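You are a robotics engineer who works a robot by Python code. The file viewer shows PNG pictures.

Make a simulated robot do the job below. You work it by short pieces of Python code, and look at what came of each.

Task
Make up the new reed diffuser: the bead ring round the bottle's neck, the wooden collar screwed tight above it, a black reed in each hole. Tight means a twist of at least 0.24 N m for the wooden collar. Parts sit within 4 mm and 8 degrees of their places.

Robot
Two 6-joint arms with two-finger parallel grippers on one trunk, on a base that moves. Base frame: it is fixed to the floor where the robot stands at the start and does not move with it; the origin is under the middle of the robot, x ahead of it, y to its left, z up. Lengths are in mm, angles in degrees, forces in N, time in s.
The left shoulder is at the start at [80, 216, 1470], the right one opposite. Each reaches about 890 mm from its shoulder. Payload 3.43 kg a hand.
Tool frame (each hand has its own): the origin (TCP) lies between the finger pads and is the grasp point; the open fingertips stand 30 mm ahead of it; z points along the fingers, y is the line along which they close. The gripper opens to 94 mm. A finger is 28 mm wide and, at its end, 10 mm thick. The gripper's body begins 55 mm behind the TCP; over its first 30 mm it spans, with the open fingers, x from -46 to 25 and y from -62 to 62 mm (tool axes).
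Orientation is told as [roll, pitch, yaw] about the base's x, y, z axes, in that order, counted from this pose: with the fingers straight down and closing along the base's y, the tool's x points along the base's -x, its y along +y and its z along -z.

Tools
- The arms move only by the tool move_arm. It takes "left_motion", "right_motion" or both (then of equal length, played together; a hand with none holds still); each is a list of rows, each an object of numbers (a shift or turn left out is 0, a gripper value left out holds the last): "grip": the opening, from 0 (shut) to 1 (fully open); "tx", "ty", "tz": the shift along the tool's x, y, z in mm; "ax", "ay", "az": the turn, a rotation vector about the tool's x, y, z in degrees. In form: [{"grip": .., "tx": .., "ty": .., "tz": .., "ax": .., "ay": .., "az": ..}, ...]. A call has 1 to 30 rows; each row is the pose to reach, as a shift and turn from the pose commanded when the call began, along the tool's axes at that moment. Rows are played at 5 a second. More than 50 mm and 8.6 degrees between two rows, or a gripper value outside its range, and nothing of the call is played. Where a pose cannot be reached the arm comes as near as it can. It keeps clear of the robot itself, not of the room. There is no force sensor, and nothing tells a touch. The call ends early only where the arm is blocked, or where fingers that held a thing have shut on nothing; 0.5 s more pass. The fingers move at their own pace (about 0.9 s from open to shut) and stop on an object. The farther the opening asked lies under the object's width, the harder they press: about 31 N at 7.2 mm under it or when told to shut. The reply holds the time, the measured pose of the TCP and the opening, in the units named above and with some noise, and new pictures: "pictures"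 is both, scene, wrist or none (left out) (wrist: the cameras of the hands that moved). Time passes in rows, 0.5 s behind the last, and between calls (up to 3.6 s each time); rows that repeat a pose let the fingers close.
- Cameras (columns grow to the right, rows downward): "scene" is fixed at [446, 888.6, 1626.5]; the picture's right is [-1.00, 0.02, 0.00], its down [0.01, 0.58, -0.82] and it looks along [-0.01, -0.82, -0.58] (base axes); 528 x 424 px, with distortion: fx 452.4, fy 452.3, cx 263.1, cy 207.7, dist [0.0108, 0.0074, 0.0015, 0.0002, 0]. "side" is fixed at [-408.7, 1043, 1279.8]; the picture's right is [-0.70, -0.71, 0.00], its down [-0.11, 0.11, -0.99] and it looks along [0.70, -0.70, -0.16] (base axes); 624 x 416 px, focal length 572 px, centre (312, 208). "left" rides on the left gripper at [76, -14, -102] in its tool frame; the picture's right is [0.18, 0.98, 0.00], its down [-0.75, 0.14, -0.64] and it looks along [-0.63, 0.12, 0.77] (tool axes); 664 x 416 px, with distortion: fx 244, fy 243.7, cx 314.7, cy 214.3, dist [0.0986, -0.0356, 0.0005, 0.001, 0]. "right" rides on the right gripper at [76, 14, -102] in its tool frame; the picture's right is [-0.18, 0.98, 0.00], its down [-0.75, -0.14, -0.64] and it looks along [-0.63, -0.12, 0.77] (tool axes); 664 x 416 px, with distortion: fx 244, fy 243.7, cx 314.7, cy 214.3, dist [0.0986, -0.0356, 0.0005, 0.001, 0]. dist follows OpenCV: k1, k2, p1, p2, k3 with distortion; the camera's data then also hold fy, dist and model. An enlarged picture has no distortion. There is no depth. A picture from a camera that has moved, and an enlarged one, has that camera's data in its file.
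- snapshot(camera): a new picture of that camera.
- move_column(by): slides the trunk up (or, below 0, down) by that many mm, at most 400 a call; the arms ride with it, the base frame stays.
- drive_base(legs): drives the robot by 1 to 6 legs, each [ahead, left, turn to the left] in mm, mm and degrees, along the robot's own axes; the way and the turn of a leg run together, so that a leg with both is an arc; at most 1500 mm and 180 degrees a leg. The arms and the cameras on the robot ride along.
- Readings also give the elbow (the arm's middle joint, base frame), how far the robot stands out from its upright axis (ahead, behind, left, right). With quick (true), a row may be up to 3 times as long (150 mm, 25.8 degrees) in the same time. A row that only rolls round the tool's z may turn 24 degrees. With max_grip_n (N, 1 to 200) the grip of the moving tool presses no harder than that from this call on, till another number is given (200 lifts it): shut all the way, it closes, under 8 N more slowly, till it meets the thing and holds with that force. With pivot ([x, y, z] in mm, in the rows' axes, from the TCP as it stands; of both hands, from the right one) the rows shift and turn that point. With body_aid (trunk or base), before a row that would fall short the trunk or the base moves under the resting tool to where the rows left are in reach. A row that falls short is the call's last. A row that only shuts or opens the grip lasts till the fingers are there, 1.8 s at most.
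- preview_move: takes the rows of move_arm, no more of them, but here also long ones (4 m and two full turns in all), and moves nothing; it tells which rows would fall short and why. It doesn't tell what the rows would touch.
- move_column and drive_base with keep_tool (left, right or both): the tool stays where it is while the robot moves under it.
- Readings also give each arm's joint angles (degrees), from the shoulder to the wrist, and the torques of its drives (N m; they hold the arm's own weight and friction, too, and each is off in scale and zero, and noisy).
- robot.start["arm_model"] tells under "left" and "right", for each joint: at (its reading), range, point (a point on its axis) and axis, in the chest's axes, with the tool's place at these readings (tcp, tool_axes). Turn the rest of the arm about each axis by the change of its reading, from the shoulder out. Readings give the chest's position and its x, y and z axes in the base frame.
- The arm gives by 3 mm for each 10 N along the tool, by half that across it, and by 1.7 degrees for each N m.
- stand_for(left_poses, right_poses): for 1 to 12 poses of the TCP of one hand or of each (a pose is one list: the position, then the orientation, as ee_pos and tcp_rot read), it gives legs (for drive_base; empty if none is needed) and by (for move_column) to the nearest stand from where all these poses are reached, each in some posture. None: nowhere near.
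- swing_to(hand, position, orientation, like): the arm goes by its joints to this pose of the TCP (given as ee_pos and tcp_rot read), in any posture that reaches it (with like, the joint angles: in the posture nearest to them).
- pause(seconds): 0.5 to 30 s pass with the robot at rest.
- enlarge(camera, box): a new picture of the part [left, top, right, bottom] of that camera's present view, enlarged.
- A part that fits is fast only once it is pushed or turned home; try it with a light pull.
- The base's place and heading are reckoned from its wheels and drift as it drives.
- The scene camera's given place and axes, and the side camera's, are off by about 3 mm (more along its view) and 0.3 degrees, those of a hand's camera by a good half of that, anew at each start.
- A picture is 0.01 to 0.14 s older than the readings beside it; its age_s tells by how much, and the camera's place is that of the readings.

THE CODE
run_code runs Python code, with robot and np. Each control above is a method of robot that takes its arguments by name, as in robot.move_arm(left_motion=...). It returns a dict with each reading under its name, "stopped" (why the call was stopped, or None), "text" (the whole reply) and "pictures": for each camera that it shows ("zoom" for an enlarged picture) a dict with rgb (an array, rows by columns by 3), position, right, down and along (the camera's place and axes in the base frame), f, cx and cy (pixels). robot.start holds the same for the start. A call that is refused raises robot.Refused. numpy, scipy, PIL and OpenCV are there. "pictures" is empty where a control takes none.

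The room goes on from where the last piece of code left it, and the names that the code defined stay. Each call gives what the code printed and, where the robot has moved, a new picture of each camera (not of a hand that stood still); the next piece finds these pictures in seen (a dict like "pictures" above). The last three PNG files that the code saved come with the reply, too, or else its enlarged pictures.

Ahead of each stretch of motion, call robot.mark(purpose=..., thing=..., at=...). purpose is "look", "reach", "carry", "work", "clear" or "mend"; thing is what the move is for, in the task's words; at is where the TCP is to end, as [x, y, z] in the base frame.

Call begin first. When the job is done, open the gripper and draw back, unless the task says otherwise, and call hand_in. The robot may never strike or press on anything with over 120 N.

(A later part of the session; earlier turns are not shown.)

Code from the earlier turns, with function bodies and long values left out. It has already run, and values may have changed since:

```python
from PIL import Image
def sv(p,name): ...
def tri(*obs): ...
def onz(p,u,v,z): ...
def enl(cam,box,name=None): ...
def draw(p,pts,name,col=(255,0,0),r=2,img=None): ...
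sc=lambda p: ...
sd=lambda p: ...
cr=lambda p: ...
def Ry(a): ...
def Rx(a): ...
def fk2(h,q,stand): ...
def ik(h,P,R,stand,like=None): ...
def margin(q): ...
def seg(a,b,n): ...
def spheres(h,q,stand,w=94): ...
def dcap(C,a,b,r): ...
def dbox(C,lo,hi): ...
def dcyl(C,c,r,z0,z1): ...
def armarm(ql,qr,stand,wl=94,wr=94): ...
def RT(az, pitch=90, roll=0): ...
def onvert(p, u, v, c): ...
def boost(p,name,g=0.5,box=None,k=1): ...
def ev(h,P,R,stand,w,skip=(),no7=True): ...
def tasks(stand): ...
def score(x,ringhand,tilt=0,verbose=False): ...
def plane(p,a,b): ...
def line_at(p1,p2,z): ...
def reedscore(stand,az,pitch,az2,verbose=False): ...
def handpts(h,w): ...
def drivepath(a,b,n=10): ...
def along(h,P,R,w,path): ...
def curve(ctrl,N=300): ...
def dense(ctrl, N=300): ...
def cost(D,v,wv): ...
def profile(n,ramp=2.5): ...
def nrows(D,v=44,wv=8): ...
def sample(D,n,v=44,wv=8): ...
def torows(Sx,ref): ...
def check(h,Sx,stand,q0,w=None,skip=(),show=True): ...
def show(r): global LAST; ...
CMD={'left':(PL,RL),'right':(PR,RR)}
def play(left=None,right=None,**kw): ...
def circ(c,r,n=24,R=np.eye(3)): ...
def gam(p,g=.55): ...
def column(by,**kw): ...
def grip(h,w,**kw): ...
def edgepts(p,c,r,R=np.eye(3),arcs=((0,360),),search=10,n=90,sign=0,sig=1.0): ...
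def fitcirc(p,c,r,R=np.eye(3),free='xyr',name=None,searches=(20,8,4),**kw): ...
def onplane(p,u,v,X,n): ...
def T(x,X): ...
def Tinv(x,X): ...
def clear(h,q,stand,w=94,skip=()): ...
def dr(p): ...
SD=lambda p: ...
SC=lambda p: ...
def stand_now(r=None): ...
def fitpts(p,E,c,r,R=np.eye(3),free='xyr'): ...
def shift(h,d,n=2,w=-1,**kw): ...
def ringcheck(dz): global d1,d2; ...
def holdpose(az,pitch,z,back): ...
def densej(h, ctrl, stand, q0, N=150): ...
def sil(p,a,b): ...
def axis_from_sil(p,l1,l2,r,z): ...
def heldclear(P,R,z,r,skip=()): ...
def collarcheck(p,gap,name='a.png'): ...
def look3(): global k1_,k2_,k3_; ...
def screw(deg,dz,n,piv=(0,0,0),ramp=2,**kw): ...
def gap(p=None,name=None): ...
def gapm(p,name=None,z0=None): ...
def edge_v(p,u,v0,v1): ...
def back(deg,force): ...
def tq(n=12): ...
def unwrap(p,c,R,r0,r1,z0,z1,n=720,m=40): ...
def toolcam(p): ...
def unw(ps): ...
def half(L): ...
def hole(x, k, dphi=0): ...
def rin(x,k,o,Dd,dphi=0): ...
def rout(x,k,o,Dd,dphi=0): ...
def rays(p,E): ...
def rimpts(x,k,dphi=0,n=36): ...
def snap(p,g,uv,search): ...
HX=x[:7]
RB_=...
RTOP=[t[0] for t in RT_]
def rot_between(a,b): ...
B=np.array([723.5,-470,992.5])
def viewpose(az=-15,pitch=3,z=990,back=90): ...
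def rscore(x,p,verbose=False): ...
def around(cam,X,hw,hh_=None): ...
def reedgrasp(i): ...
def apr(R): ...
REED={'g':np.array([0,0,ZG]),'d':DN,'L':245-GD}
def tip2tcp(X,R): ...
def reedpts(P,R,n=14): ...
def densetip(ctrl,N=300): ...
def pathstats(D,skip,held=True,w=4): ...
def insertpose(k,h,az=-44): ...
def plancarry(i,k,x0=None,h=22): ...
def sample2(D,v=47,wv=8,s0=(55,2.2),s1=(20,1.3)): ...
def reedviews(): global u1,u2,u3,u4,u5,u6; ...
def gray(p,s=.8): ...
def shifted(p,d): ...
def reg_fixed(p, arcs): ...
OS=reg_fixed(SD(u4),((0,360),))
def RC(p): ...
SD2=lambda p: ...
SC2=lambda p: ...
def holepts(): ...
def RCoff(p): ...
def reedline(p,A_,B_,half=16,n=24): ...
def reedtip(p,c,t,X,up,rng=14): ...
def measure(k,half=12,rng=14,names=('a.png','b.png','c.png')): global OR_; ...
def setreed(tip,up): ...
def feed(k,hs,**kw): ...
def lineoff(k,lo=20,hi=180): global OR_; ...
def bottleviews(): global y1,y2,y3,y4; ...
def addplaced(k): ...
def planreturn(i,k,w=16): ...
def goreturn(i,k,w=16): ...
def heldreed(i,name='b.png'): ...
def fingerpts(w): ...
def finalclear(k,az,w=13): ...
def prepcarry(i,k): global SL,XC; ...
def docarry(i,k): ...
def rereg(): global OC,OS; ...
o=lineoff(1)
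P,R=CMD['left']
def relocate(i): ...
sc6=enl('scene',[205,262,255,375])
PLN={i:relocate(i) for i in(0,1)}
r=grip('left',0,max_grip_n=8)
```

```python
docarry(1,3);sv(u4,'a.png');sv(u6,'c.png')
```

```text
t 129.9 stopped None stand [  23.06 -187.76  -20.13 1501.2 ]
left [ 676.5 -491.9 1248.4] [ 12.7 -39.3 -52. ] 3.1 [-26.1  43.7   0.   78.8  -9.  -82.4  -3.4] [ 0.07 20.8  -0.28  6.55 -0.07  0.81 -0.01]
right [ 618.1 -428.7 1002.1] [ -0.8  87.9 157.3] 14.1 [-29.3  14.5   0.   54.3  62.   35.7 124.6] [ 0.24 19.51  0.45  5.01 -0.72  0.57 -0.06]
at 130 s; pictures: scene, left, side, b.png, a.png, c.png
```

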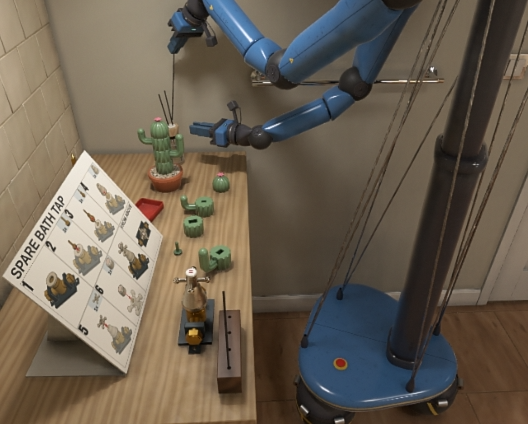

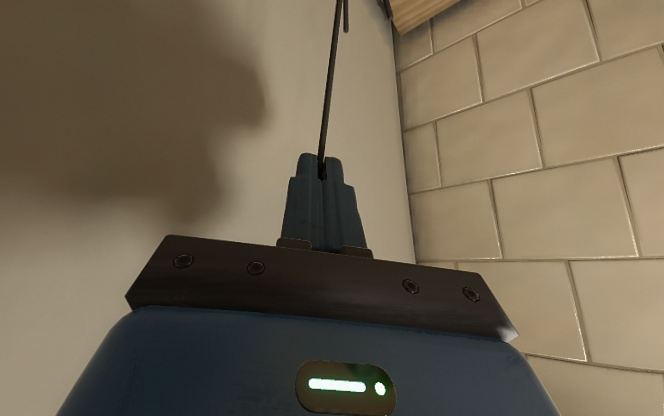

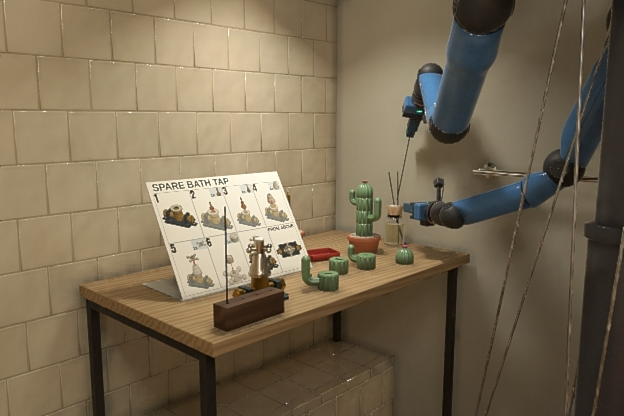

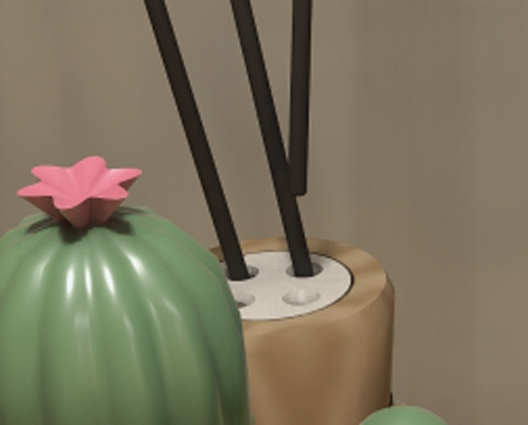

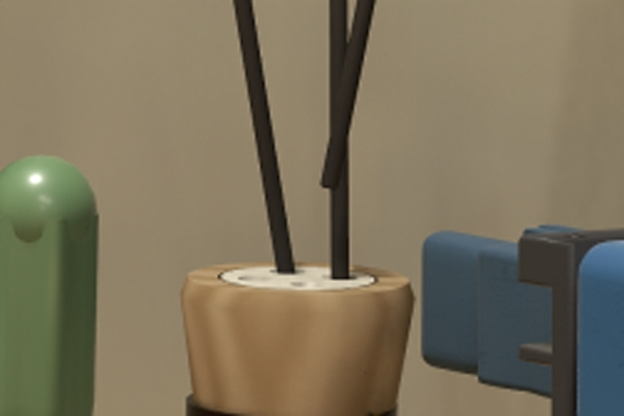

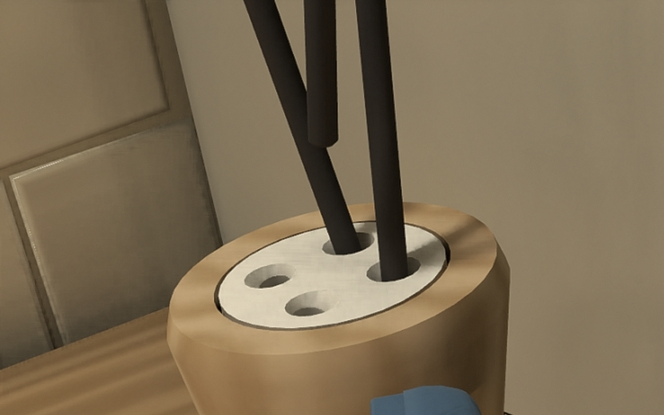

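```python
def measure_manual(k,ts,tc,tr,lo=110):
    global OR_
    P,R=CMD['left'];t0=reedpts(P,R)[-1];up=-R@REED['d'];OR_,md=RCoff(u6);RC2=lambda p:shifted(cr(p),OR_);print(OR_,md)
    ob=[(SD2(u4),*ts),(SC2(u5),*tc),(RC2(u6),*tr)];tip,res_=tri(*ob);Ns=[]
    for p in(SD2(u1),SC2(u2)):
        c,t,n,e=reedline(p,t0+195*up,t0+lo*up,8);pl=plane(p,c,c+100*t);Ns.append(pl[0]);print(n,round(e,2),'tip to line plane %.2f'%(pl[0]@tip-pl[1]))
    up2=np.cross(*Ns);up2*=np.sign(up2[2])/np.linalg.norm(up2);print('two-view dir vs planned',np.degrees(up2-up))
    N=np.vstack([np.array(Ns),.35*(np.eye(3)-np.outer(up,up))]);up2=np.linalg.svd(N)[2][-1];up2*=np.sign(up2[2])
    M,A=hole(HX,k);a=A[:,2];d=tip-B-M
    print('tip',tip,res_,'along %.2f'%(d@a),'off',d-(d@a)*a,'angle err %.2f'%np.degrees(np.arccos(up2@a)),np.degrees(up2-a))
    for (p,u,v),nm in zip(ob,('a.png','b.png','c.png')):
        im=draw(p,[tip]+[B+M+s*a for s in(0,10,40)]+list(rimpts(HX,k,0,12)[1]+B)+circ(B,17.0),None,r=1,img=gam(p,.6));u=int(u);v=int(v)
        Image.fromarray(im[max(v-90,0):v+200,u-130:u+130]).resize((780,870),Image.BICUBIC).save(nm)
    return tip,up2
rereg();tip,up2=measure_manual(3,(329,186.5),(298,193),(323.3,143))
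```

```text
moved [-0.02 -0.02 -0.02] [-0.01 -0.    0.  ]
[1.03 1.64 2.03] 0.048
24 0.04 tip to line plane -0.96
24 0.09 tip to line plane -0.36
two-view dir vs planned [-0.19  0.65  0.06]
tip [ 714.67 -469.31 1013.98] [0.37, 0.23, 0.18] along 22.10 off [ 0.81 -2.94 -0.28] angle err 0.33 [-0.06  0.32  0.03]
at 130 s; pictures: a.png, b.png, c.png
```

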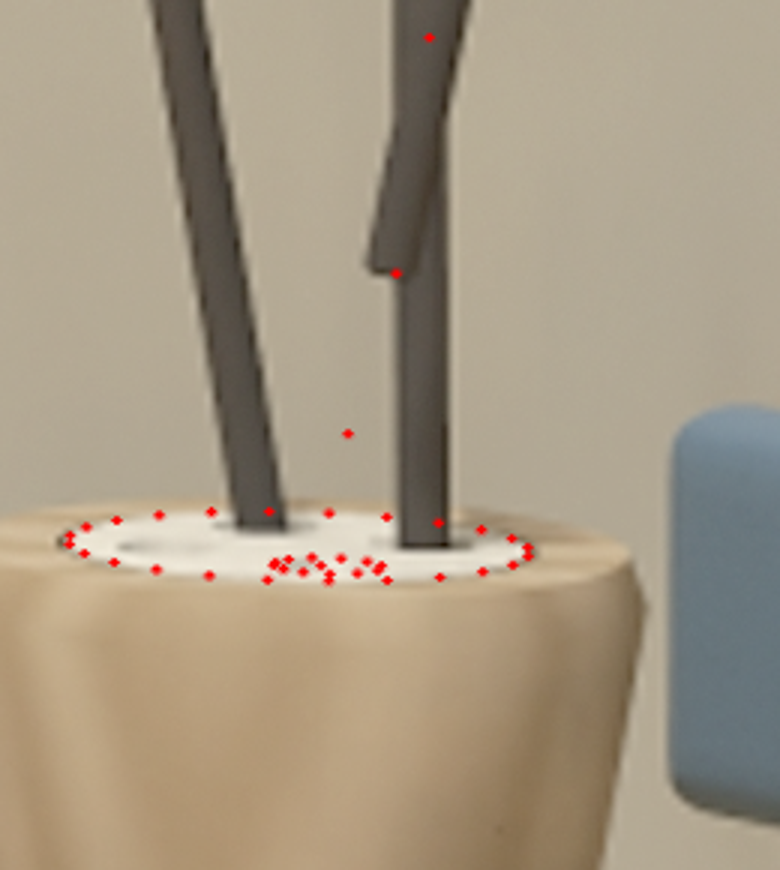

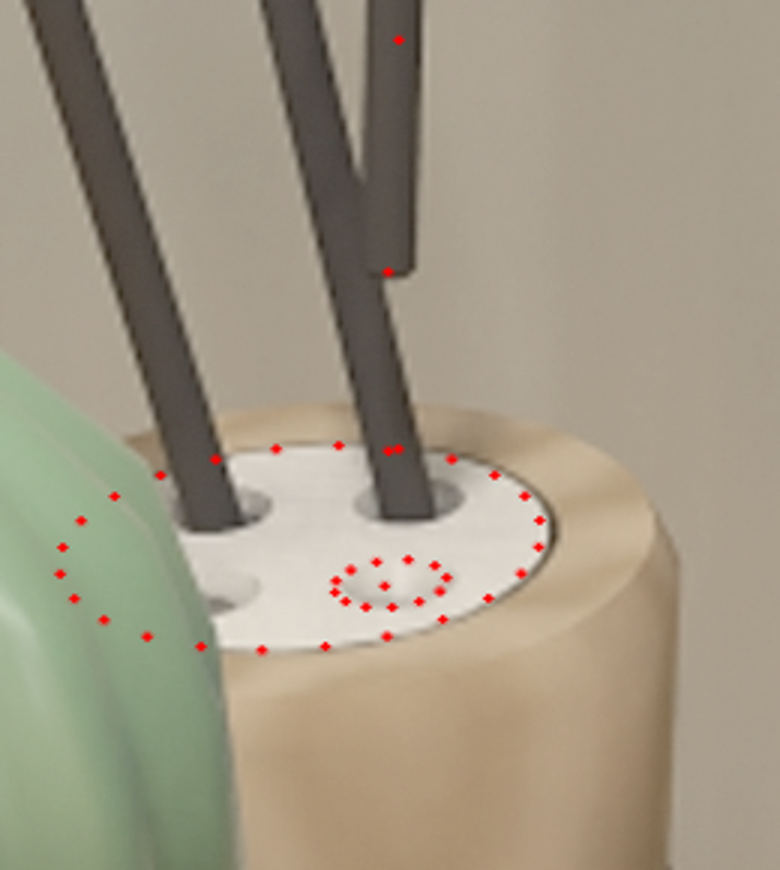

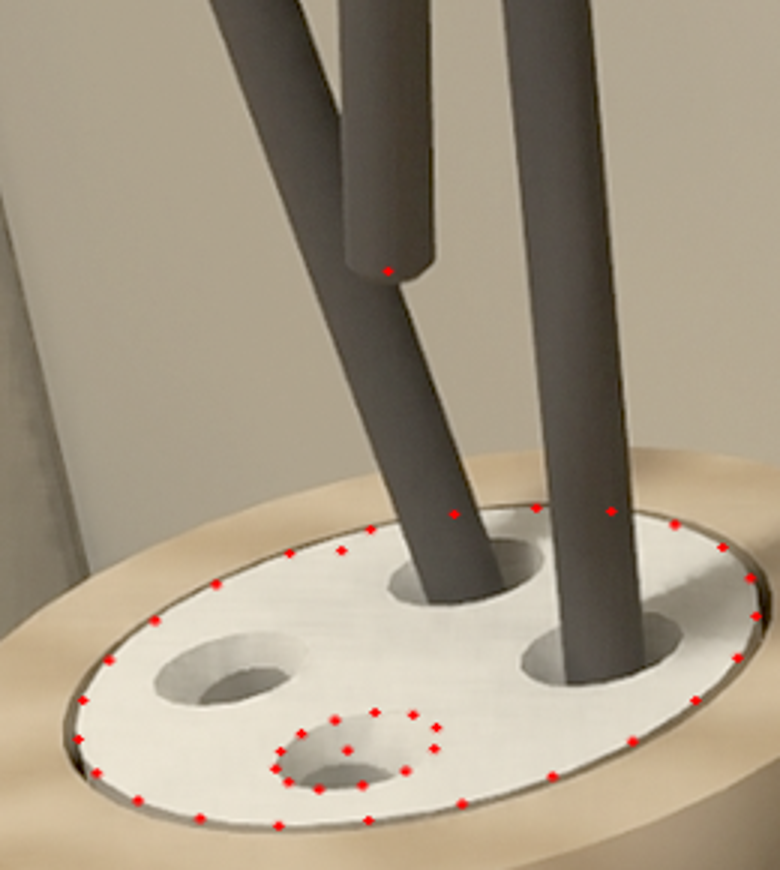

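```python
setreed(tip+[.1,.15,0],up2)
r=feed(3,[17,10,5,1,-2,-5,-9,-13])
reedviews();sv(u4,'a.png');sv(u5,'b.png');sv(u6,'c.png');print(reg_fixed(SD(u4),((0,360),))-OS,CMD['left'][0])
def lineoff2(k,lo=115,hi=180):
    M,A=hole(HX,k);a=A[:,2];pl=[]
    for p in(SD2(u1),SC2(u2)):
        c,t,n,e=reedline(p,B+M+hi*a,B+M+lo*a,7);pl.append(plane(p,c,c+100*t))
    N=np.array([x[0] for x in pl]);d=np.array([x[1] for x in pl]);X=B+M+140*a;J=N@A[:,:2];e=d-N@X
    return A[:,:2]@np.linalg.solve(J.T@J+.1*np.eye(2),J.T@e),e
o=lineoff2(3);print(o)
```

```text
t 131.7 stopped None stand [  23.06 -187.66  -20.13 1501.2 ]
left [ 680.6 -485.2 1216.1] [ 13.  -38.8 -52.2] 3.1 [-25.4  41.    0.   77.5  -8.9 -78.6  -3.5] [ 0.29 20.21 -0.8   7.23 -0.2   0.58  0.04]
right [ 618.1 -428.6 1002.1] [ -0.7  87.7 157.4] 14.1 [-29.3  14.5   0.   54.3  62.   35.7 124.6] [ 0.19 19.45  0.5   5.06 -0.69  0.57 -0.1 ]
[0.02 0.01 0.02] [ 682.54 -484.14 1213.93]
(array([-0.37,  1.75,  0.18]), array([ 1.14, -0.44]))
at 132 s; pictures: scene, left, side, a.png, b.png, c.png
```

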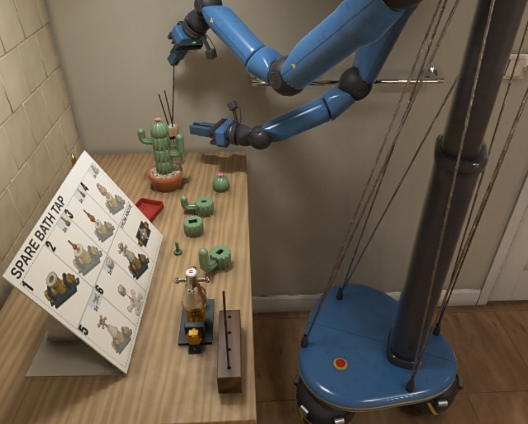

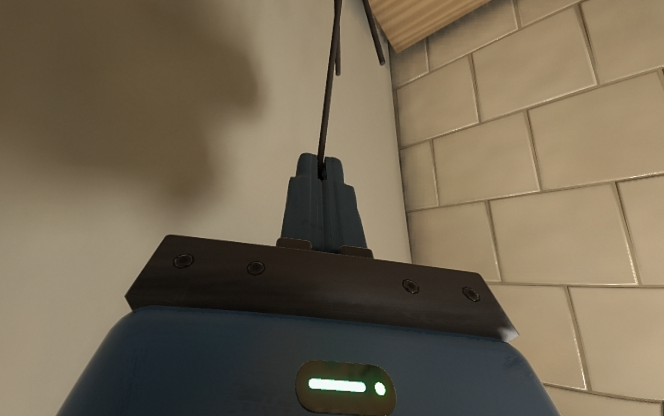

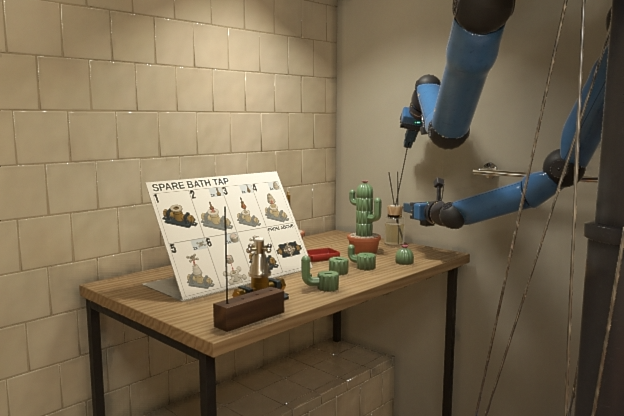

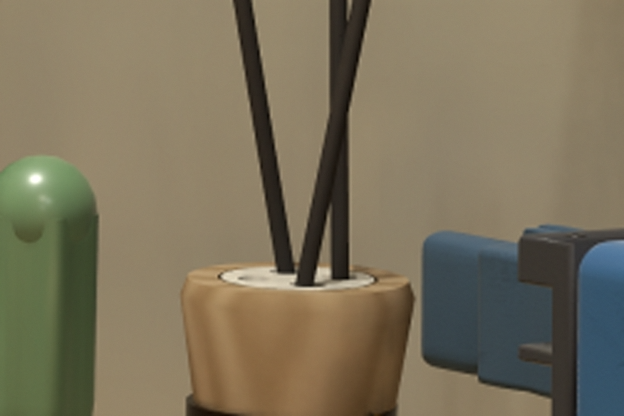

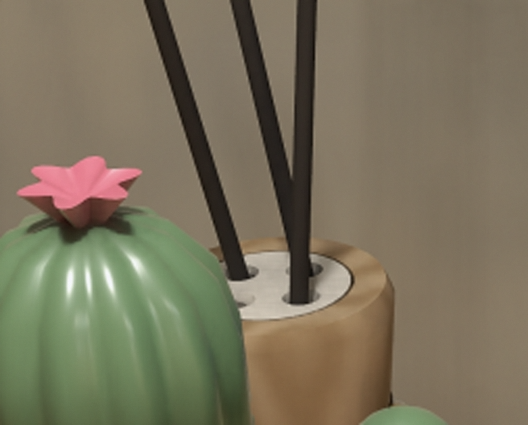

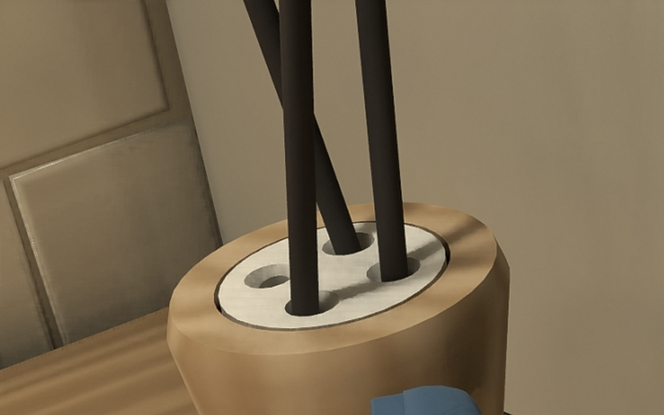

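```python
P,R=CMD['left'];REED['g']=REED['g']+R.T@o[0]*.5
r=feed(3,[-18,-28,-42,-58,-74,-90,-103,-113,-119,-121])
if r['stopped'] is None:
    robot.mark(purpose='clear',thing='black reed',at=[float(x) for x in CMD['left'][0].round()])
    r=grip('left',14)
bottleviews();addplaced(3)
pl=relocate(0);print(pl[0]@RTOP[0]-pl[1],pl[0]@RB_[0][0]-pl[1])
ps=sc(enl('scene',[205,262,255,375]));c,t,n,e=reedline(ps,RTOP[0]-[0,0,8],RTOP[0]-[0,0,50],8);pl2=plane(ps,c,c+100*t);print(n,pl2[0]@RTOP[0]-pl2[1])
```

```text
t 134.2 stopped None stand [  23.06 -187.66  -20.13 1501.2 ]
left [ 693.6 -472.6 1108.2] [ 13.1 -39.  -52.3] 3.1 [-23.6  36.5   0.   66.   -8.6 -62.6  -2.7] [-0.62 19.74 -0.29  7.36 -0.16  0.75  0.07]
right [ 618.2 -428.6 1002.1] [ -0.6  87.7 157.4] 14.1 [-29.3  14.5   0.   54.3  62.   35.7 124.6] [-0.02 19.64  0.41  5.18 -0.7   0.57 -0.09]
t 134.9 stopped None stand [  23.06 -187.66  -20.13 1501.2 ]
left [ 694.2 -472.4 1109.1] [ 13.1 -39.  -52.2] 14.3 [-23.6  36.6   0.   66.   -8.6 -62.7  -2.7] [-0.04 20.34 -0.05  7.78 -0.14  0.69  0.09]
right [ 618.2 -428.6 1002.1] [ -0.7  87.7 157.3] 14.1 [-29.3  14.5   0.   54.3  62.   35.7 124.6] [ 0.07 19.76  0.41  5.26 -0.71  0.6  -0.11]
-0.177299320503721 -0.1463707831520651
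24 -0.39677129273366063
at 135 s; pictures: scene, left, side, a.png, b.png, c.png
```

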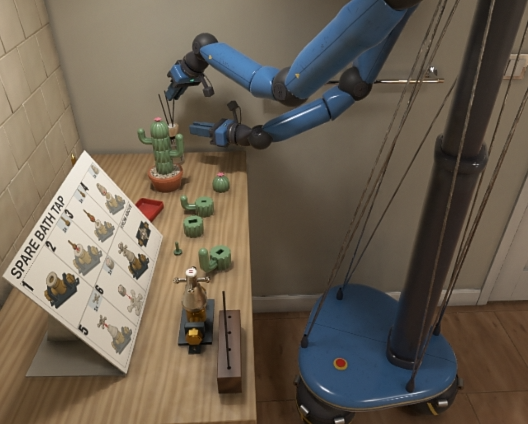

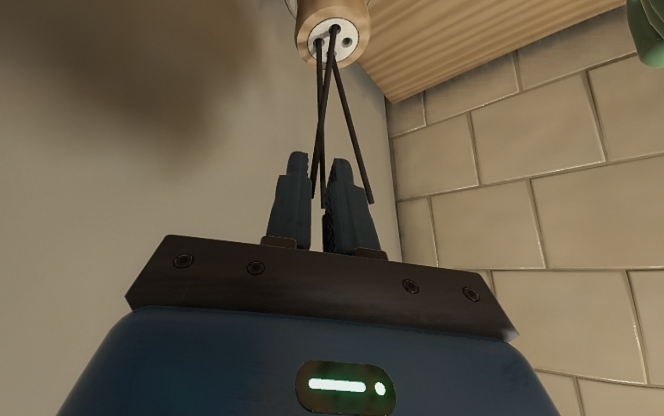

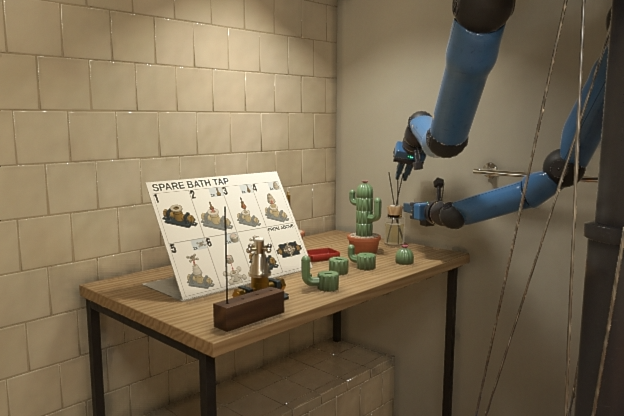

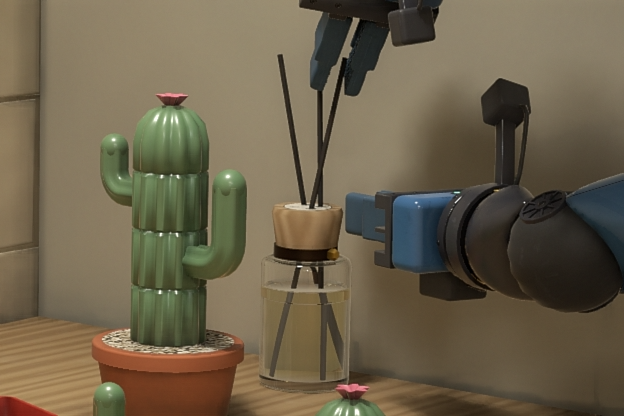

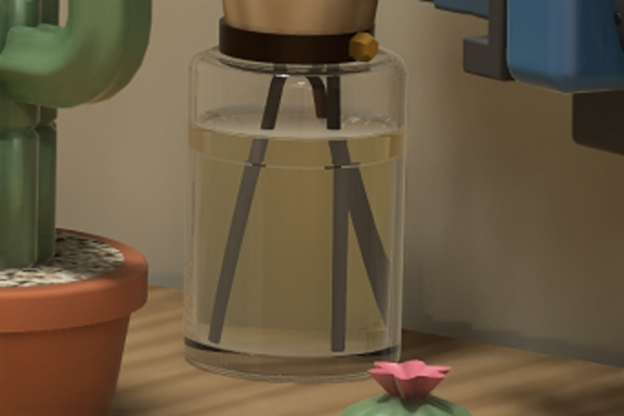

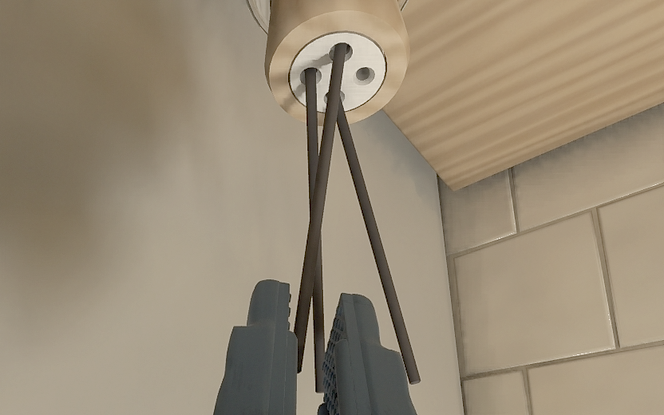

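```python
ok=goreturn(0,3,16)
y1=around('side',B,46);sv(y1,'c.png')
```

```text
left 25 rows; joint margin 11.5 step 11 [((5.4, 105), 'placed3'), ((8.5, 134), 'reed0'), ((9.3, 128), 'placed2'), ((19.2, 128), 'placed1'), ((51.3, 101), 'wall')] end [ 67.11   5.84   0.   112.58  -9.62 -79.72  13.45]
every row is in reach 5.4
t 140.3 stopped None stand [  22.96 -187.16  -20.13 1501.2 ]
left [ 484.3  374.  1106.3] [ -0.1 -39.9  61.9] 21.3 [ 67.4   5.6   0.  113.1  -9.3 -79.8  13. ] [-0.51  9.98 -0.32  7.19 -0.18  0.77  0.1 ]
right [ 618.1 -428.3 1002.2] [ -0.2  87.9 158. ] 14.1 [-29.3  14.5   0.   54.3  62.   35.7 124.6] [ 0.04 20.11  0.51  5.   -0.67  0.61 -0.1 ]
at 140 s; pictures: scene, left, side, a.png, b.png, c.png
```

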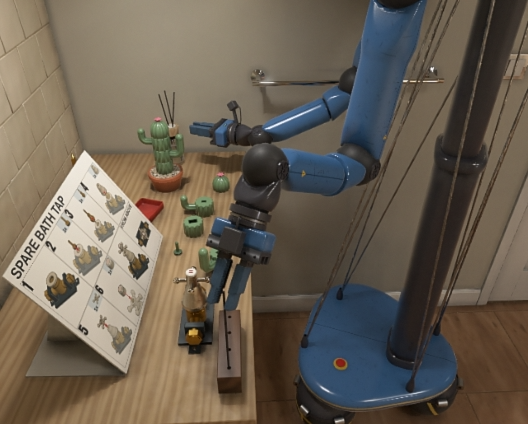

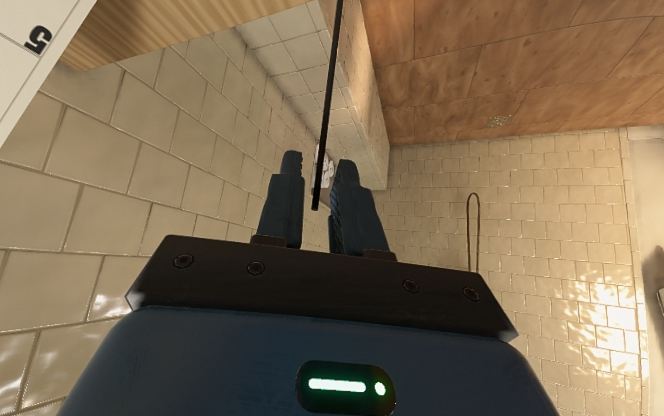

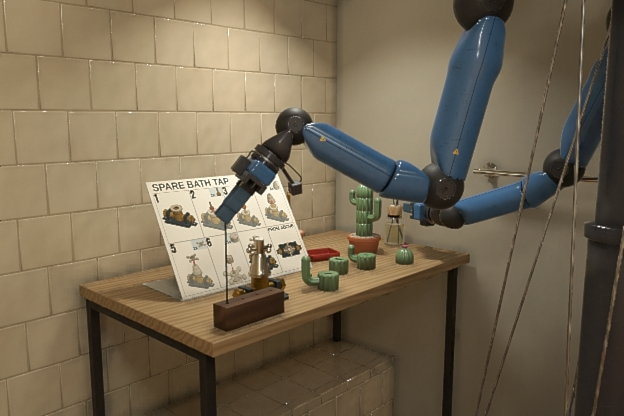

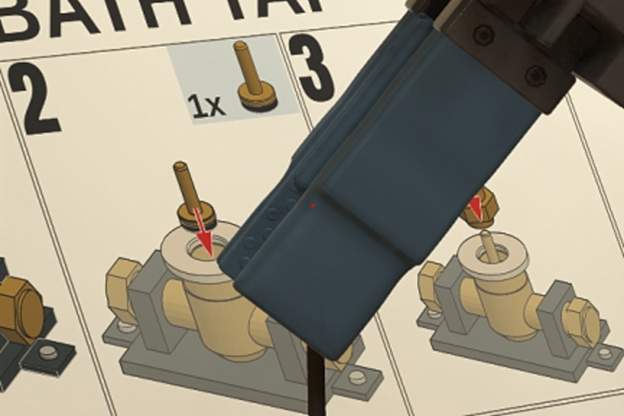

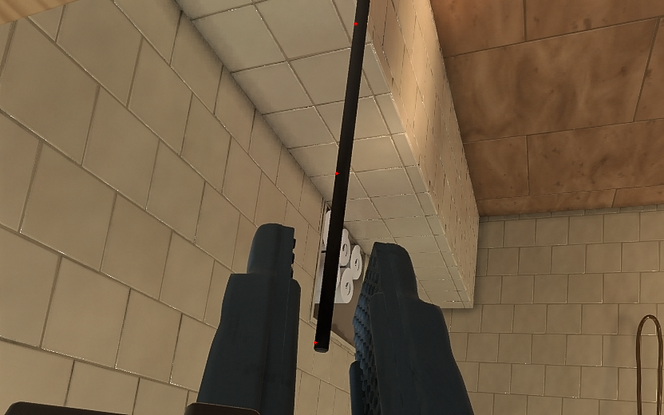

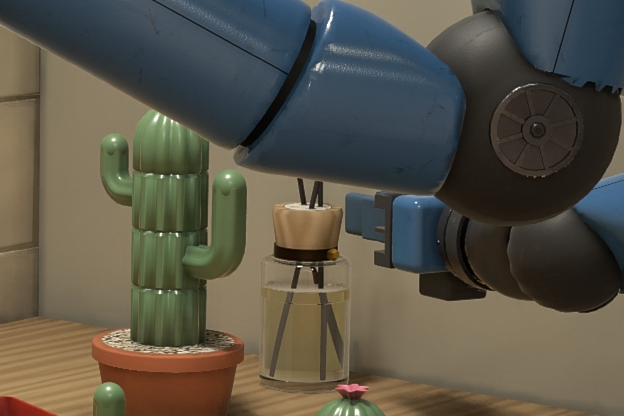

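```python
r=grip('left',0,max_grip_n=8);heldreed(0)
for az in(-60,-44,-28): print(az,finalclear(0,az))
prepcarry(0,0)
```

```text
t 142.0 stopped None stand [  22.96 -187.56  -20.13 1501.2 ]
left [ 486.2  375.1 1106.7] [  0.  -39.8  61.9] 3.7 [ 67.3   5.7   0.  113.   -9.5 -79.8  13.1] [-0.46 10.37  0.13  6.79  0.02  0.78  0.12]
right [ 618.1 -428.5 1002.2] [ -0.6  87.9 157.5] 14.1 [-29.3  14.5   0.   54.3  62.   35.7 124.6] [-0.04 19.59  0.46  5.04 -0.68  0.57 -0.14]
23 0.11868354949679372 {'g': array([ 0.07, -0.  , 13.94]), 'd': array([ 0.64, -0.  ,  0.77]), 'L': 229.0} 49.987457155937754
-60 ([8.3, 6.6, 3.2, 1.2, 0.5], np.float64(30.2), (53.3, 'cactus', 99))
-44 ([10.2, 9.2, 6.2, 4.9, 4.1], np.float64(32.0), (62.2, 'cactus', 84))
-28 ([10.2, 9.1, 7.8, 6.6, 5.6], np.float64(31.5), (73.8, 'cactus', 84))
27
[[ 490.74  381.58  869.53   34.01    6.06   76.85  331.09  871.23]
 [ 490.74  381.62  880.13   32.79    6.74   76.89  334.21  871.23]
 [ 490.74  381.68  894.26   30.31    7.72   76.93  338.6   871.24]
 [ 490.74  381.74  908.38   27.82    8.81   76.98  343.48  871.23]
 [ 490.74  381.79  922.77   25.27   10.01   77.03  348.94  871.23]
 [ 491.12  378.84  941.16   21.86   11.46   76.    354.61  868.23]
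 [ 495.87  341.09  957.06   16.99   10.36   53.05  345.58  830.69]
 [ 501.94  292.84  963.88   13.31    8.12   47.03  330.69  782.62]
 [ 508.02  244.56  967.11   10.49    6.     19.92  316.33  734.55]
 [ 515.52  197.33  969.44    8.32    4.39   20.63  304.56  687.12]
 [ 526.22  152.    972.19    6.78    3.55   43.68  295.57  640.57]
 [ 540.47  108.45  975.41    5.99    3.53   23.41  288.36  594.65]
 [ 558.79   66.46  979.19    6.28    4.28   27.19  281.82  549.05]
 [ 581.6    26.51  983.58    7.54    5.64   31.58  275.54  504.29]
 [ 605.33   -9.73  988.46    9.38    7.27   36.46  269.58  463.23]
 [ 623.96  -49.99  995.02   10.75    9.16   43.02  261.9   419.79]
 [ 635.9   -95.73 1003.69   11.16   11.43   51.69  252.17  372.71]
 [ 639.78 -143.65 1013.89   10.67   13.99   61.89  214.67  325.66]
 [ 636.4  -190.9  1024.88    9.53   16.77   72.88  169.53  281.94]
 [ 629.82 -237.41 1035.95    8.46   19.78   67.37  125.28  240.86]
 [ 628.37 -285.08 1045.77    8.94   23.1    35.22   86.49  198.1 ]
 [ 635.94 -334.35 1053.36   11.65   26.59   32.82   65.7   151.18]
 [ 659.69 -383.36 1056.33   17.69   29.98   64.1    53.04   97.05]
 [ 696.01 -426.04 1049.49   26.61   32.65   85.7    58.29   42.74]
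 [ 716.94 -449.68 1033.68   33.25   33.61  103.59   70.45   15.71]
 [ 725.51 -458.78 1018.13   37.08   33.54  110.13   76.66   10.35]
 [ 727.39 -460.62 1012.2    38.22   33.4   111.02   78.17   10.19]]
every row is in reach
at 142 s; pictures: scene, left, side, b.png
```

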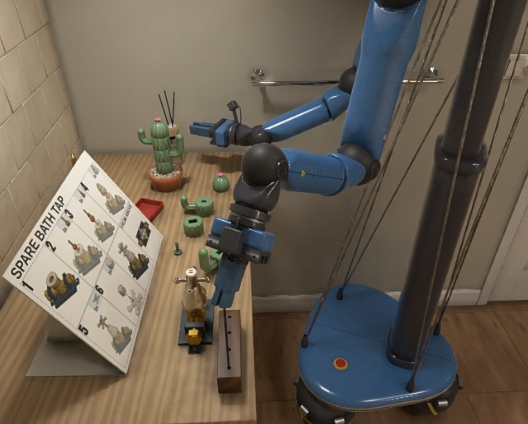

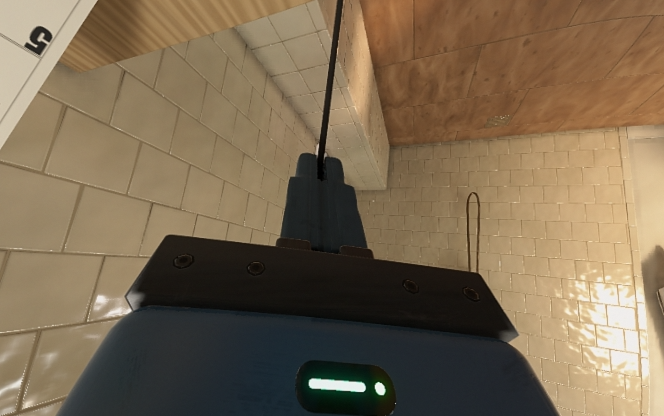

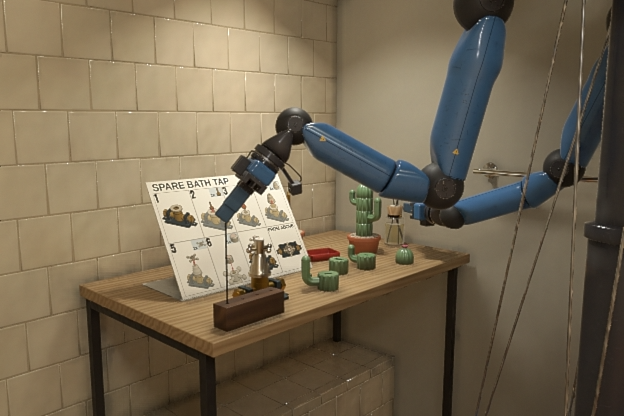

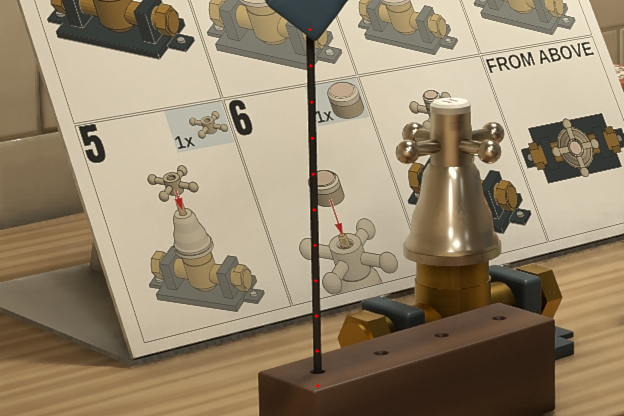

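```python
docarry(0,0);sv(u4,'a.png');sv(u6,'c.png')
```

```text
t 147.7 stopped None stand [  23.06 -187.56  -20.13 1501.2 ]
left [ 686.9 -427.4 1247.5] [  0.4 -50.1 -44.5] 3.7 [-17.1  33.1   0.   93.9   5.1 -77.1  -5.7] [-0.75 17.95 -0.11  7.24  0.01  0.99  0.23]
right [ 618.1 -428.5 1002.1] [ -0.5  87.8 157.6] 14.1 [-29.3  14.5   0.   54.3  62.   35.7 124.6] [ 0.04 19.54  0.42  5.02 -0.71  0.59 -0.1 ]
at 148 s; pictures: scene, left, side, b.png, a.png, c.png
```

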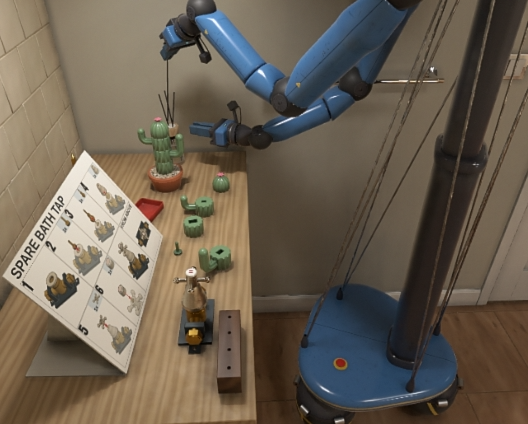

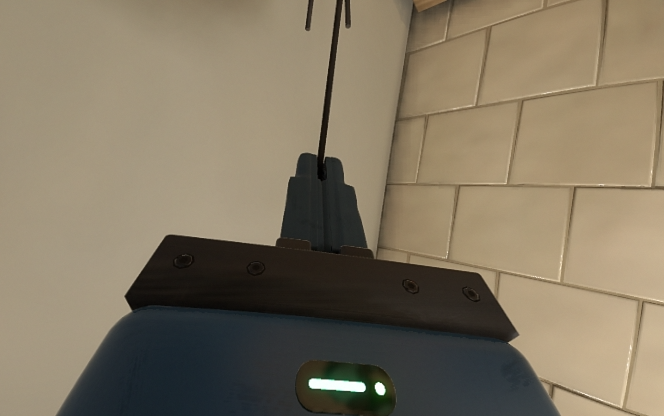

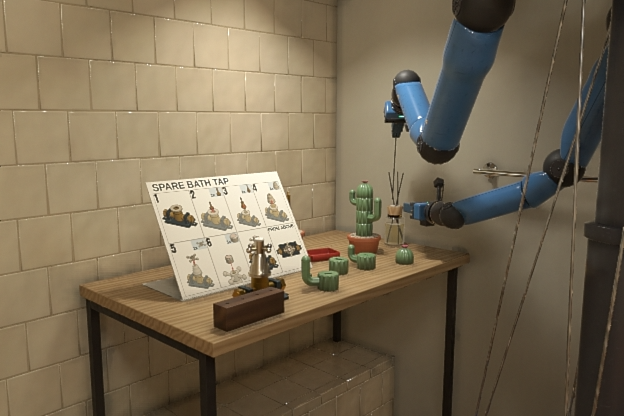

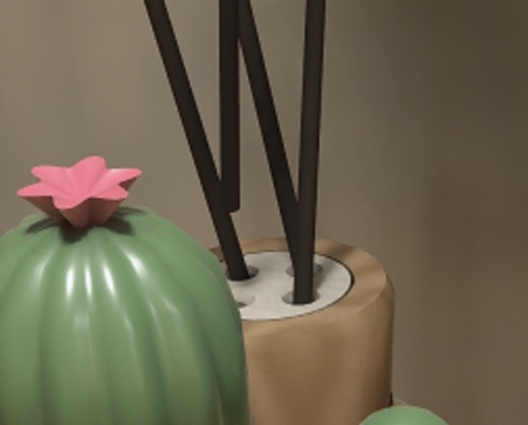

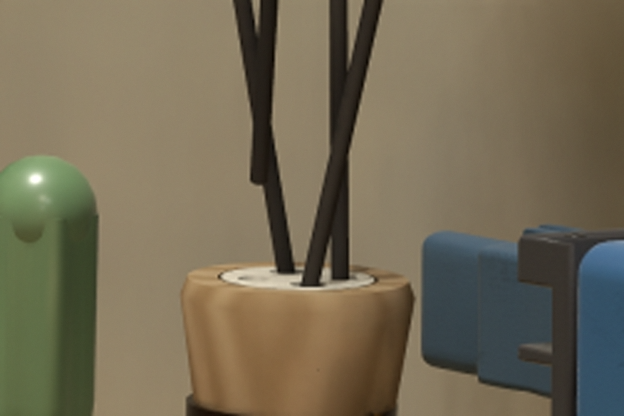

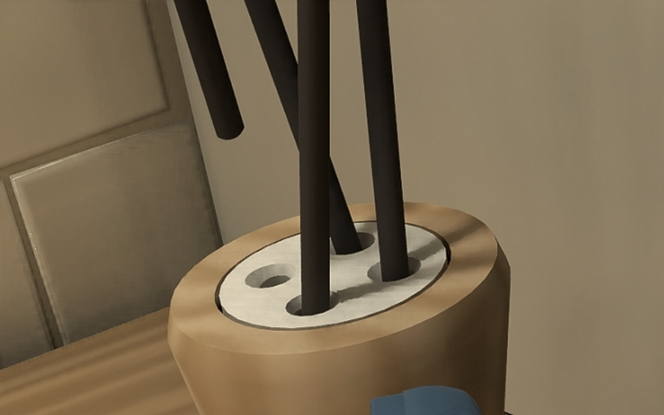

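```python
rereg();tip,up2=measure_manual(0,(259,182),(230.5,207.5),(230.5,132))
```

```text
moved [0.02 0.02 0.03] [ 0.   -0.01  0.01]
[0.99 1.58 2.04] 0.047
24 0.12 tip to line plane -0.68
24 0.06 tip to line plane -0.24
two-view dir vs planned [-0.34  0.57 -0.12]
tip [ 727.49 -460.55 1014.69] [0.33, 0.23, 0.2] along 22.45 off [ 0.41 -0.22  0.08] angle err 0.34 [-0.21  0.26 -0.06]
at 148 s; pictures: a.png, b.png, c.png
```

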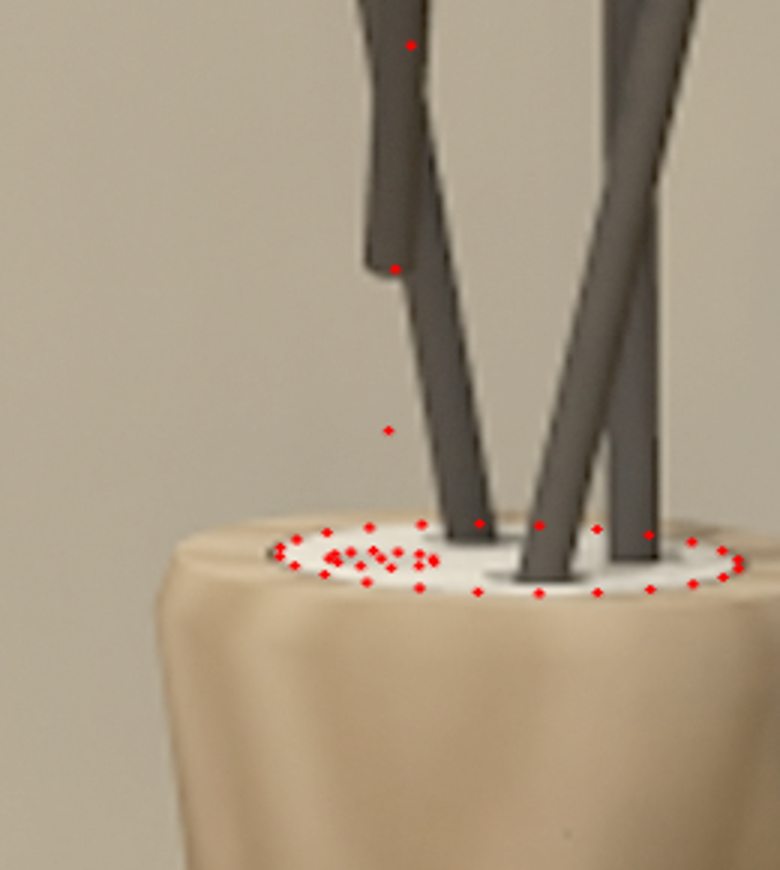

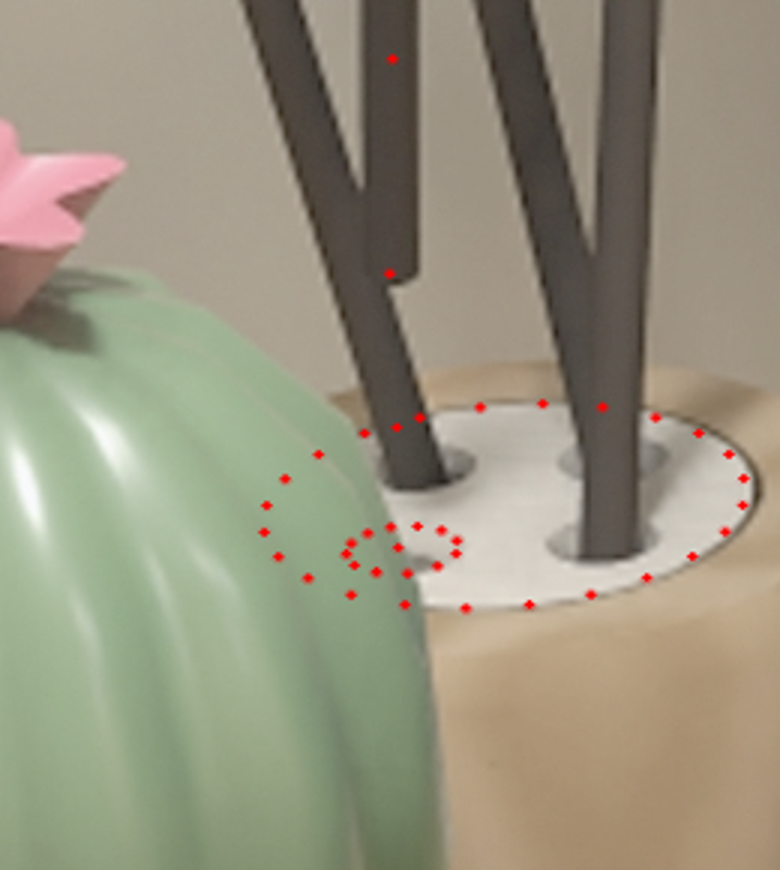

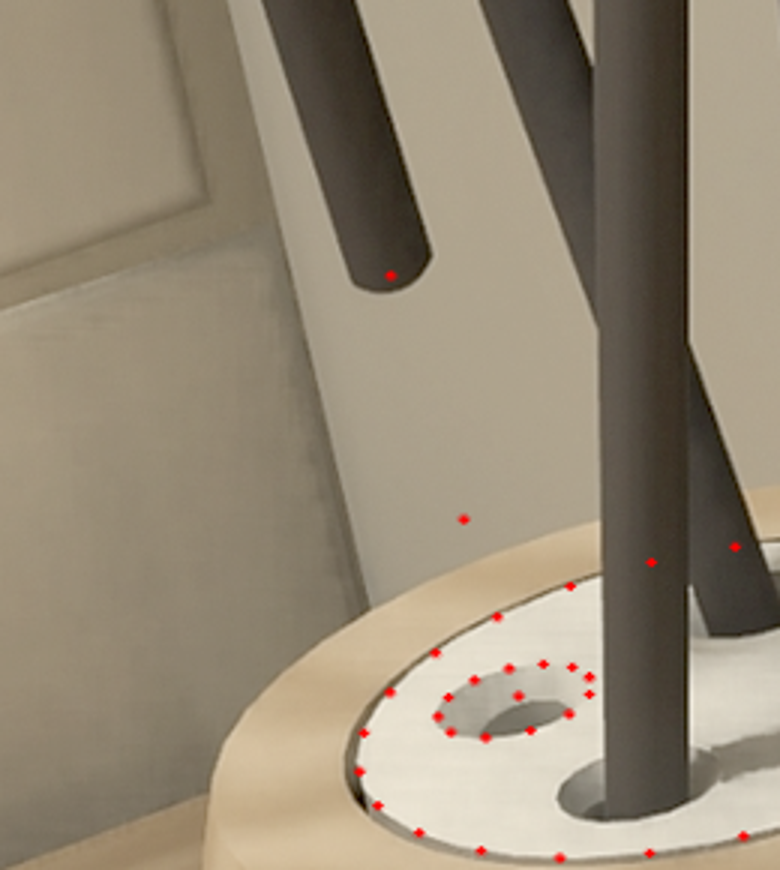

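```python
setreed(tip,-CMD['left'][1]@REED['d'])
r=feed(0,[17,10,5,1,-2,-5,-9,-13])
reedviews();sv(u4,'a.png');sv(u6,'c.png');print(reg_fixed(SD(u4),((0,360),))-OS,CMD['left'][0]);o=lineoff2(0);print(o)
```

```text
t 149.6 stopped None stand [  23.26 -187.66  -20.13 1501.2 ]
left [ 693.  -429.2 1212.2] [  0.4 -50.1 -44.3] 3.7 [-17.2  31.4   0.   90.    5.2 -71.5  -6.1] [ 0.25 17.93 -0.05  7.05  0.11  0.98  0.02]
right [ 618.2 -428.6 1002. ] [ -0.6  87.8 157.5] 14.1 [-29.3  14.5   0.   54.3  62.   35.7 124.6] [-0.05 19.47  0.44  5.11 -0.68  0.59 -0.1 ]
[ 0.  0. -0.] [ 694.62 -430.27 1211.74]
(array([-0.17,  1.39, -0.19]), array([ 1.  , -0.22]))
at 150 s; pictures: scene, left, side, a.png, c.png
```

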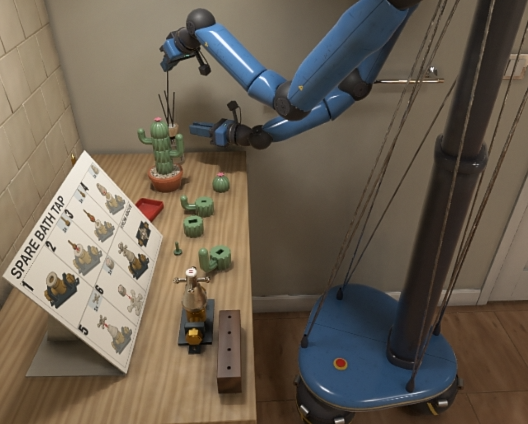

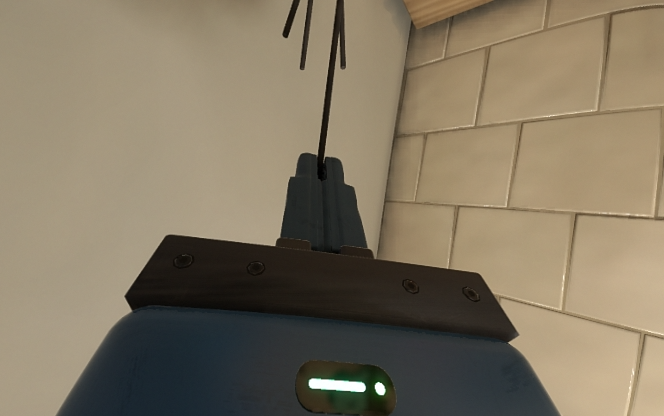

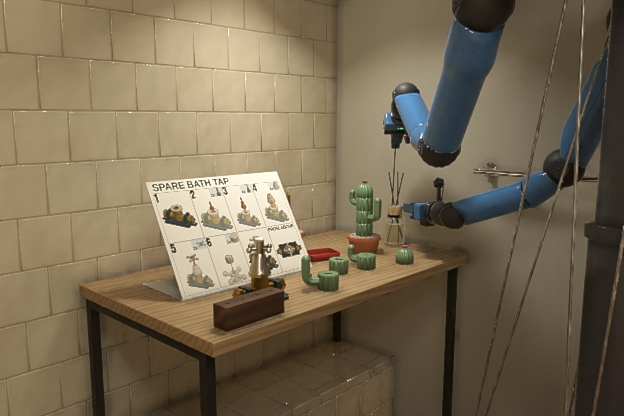

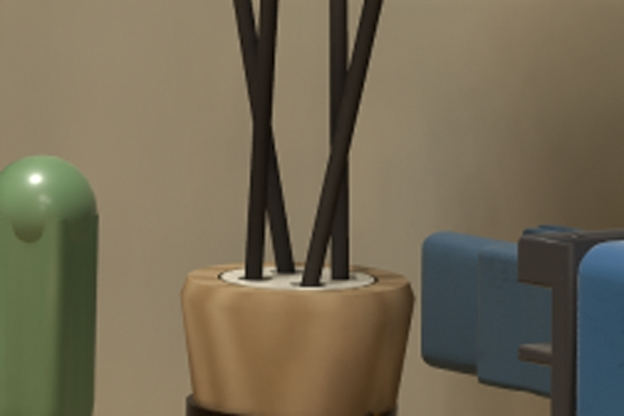

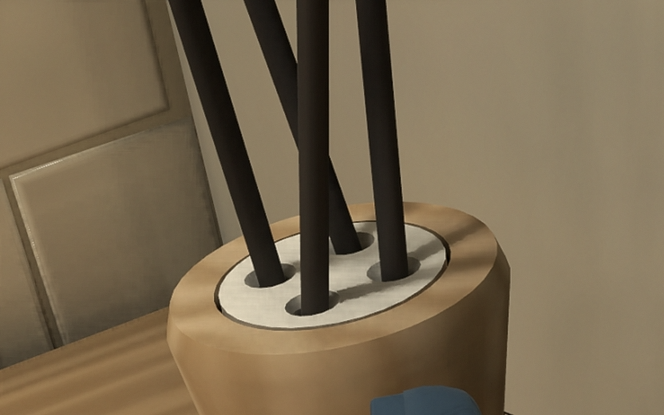

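```python
r=feed(0,[-18,-28,-42,-58,-74,-90,-103,-112,-118,-120])
if r['stopped'] is None:
    robot.mark(purpose='clear',thing='black reed',at=[600,-330,1220])
    r=grip('left',14)
bottleviews();addplaced(0)
```

```text
t 152.1 stopped None stand [  23.16 -187.76  -20.13 1501.2 ]
left [ 706.4 -446.4 1109. ] [  0.4 -50.1 -44.3] 3.7 [-17.5  29.8   0.   73.    5.9 -53.   -7.8] [-0.49 18.57 -0.04  7.22  0.08  0.98  0.07]
right [ 618.2 -428.6 1002.1] [ -0.6  87.9 157.5] 14.1 [-29.3  14.5   0.   54.3  62.   35.7 124.6] [ 0.07 19.61  0.46  5.07 -0.7   0.58 -0.1 ]
t 152.8 stopped None stand [  23.06 -187.76  -20.13 1501.2 ]
left [ 707.5 -446.  1108.6] [  0.4 -50.1 -44.3] 13.3 [-17.5  29.9   0.   73.    5.9 -53.   -7.9] [-0.61 18.75  0.07  7.34  0.05  0.92  0.08]
right [ 618.1 -428.6 1002.1] [ -0.6  87.9 157.5] 14.1 [-29.3  14.5   0.   54.3  62.   35.7 124.6] [ 0.14 19.62  0.54  4.97 -0.66  0.57 -0.12]
at 153 s; pictures: scene, left, side, a.png, b.png, c.png
```

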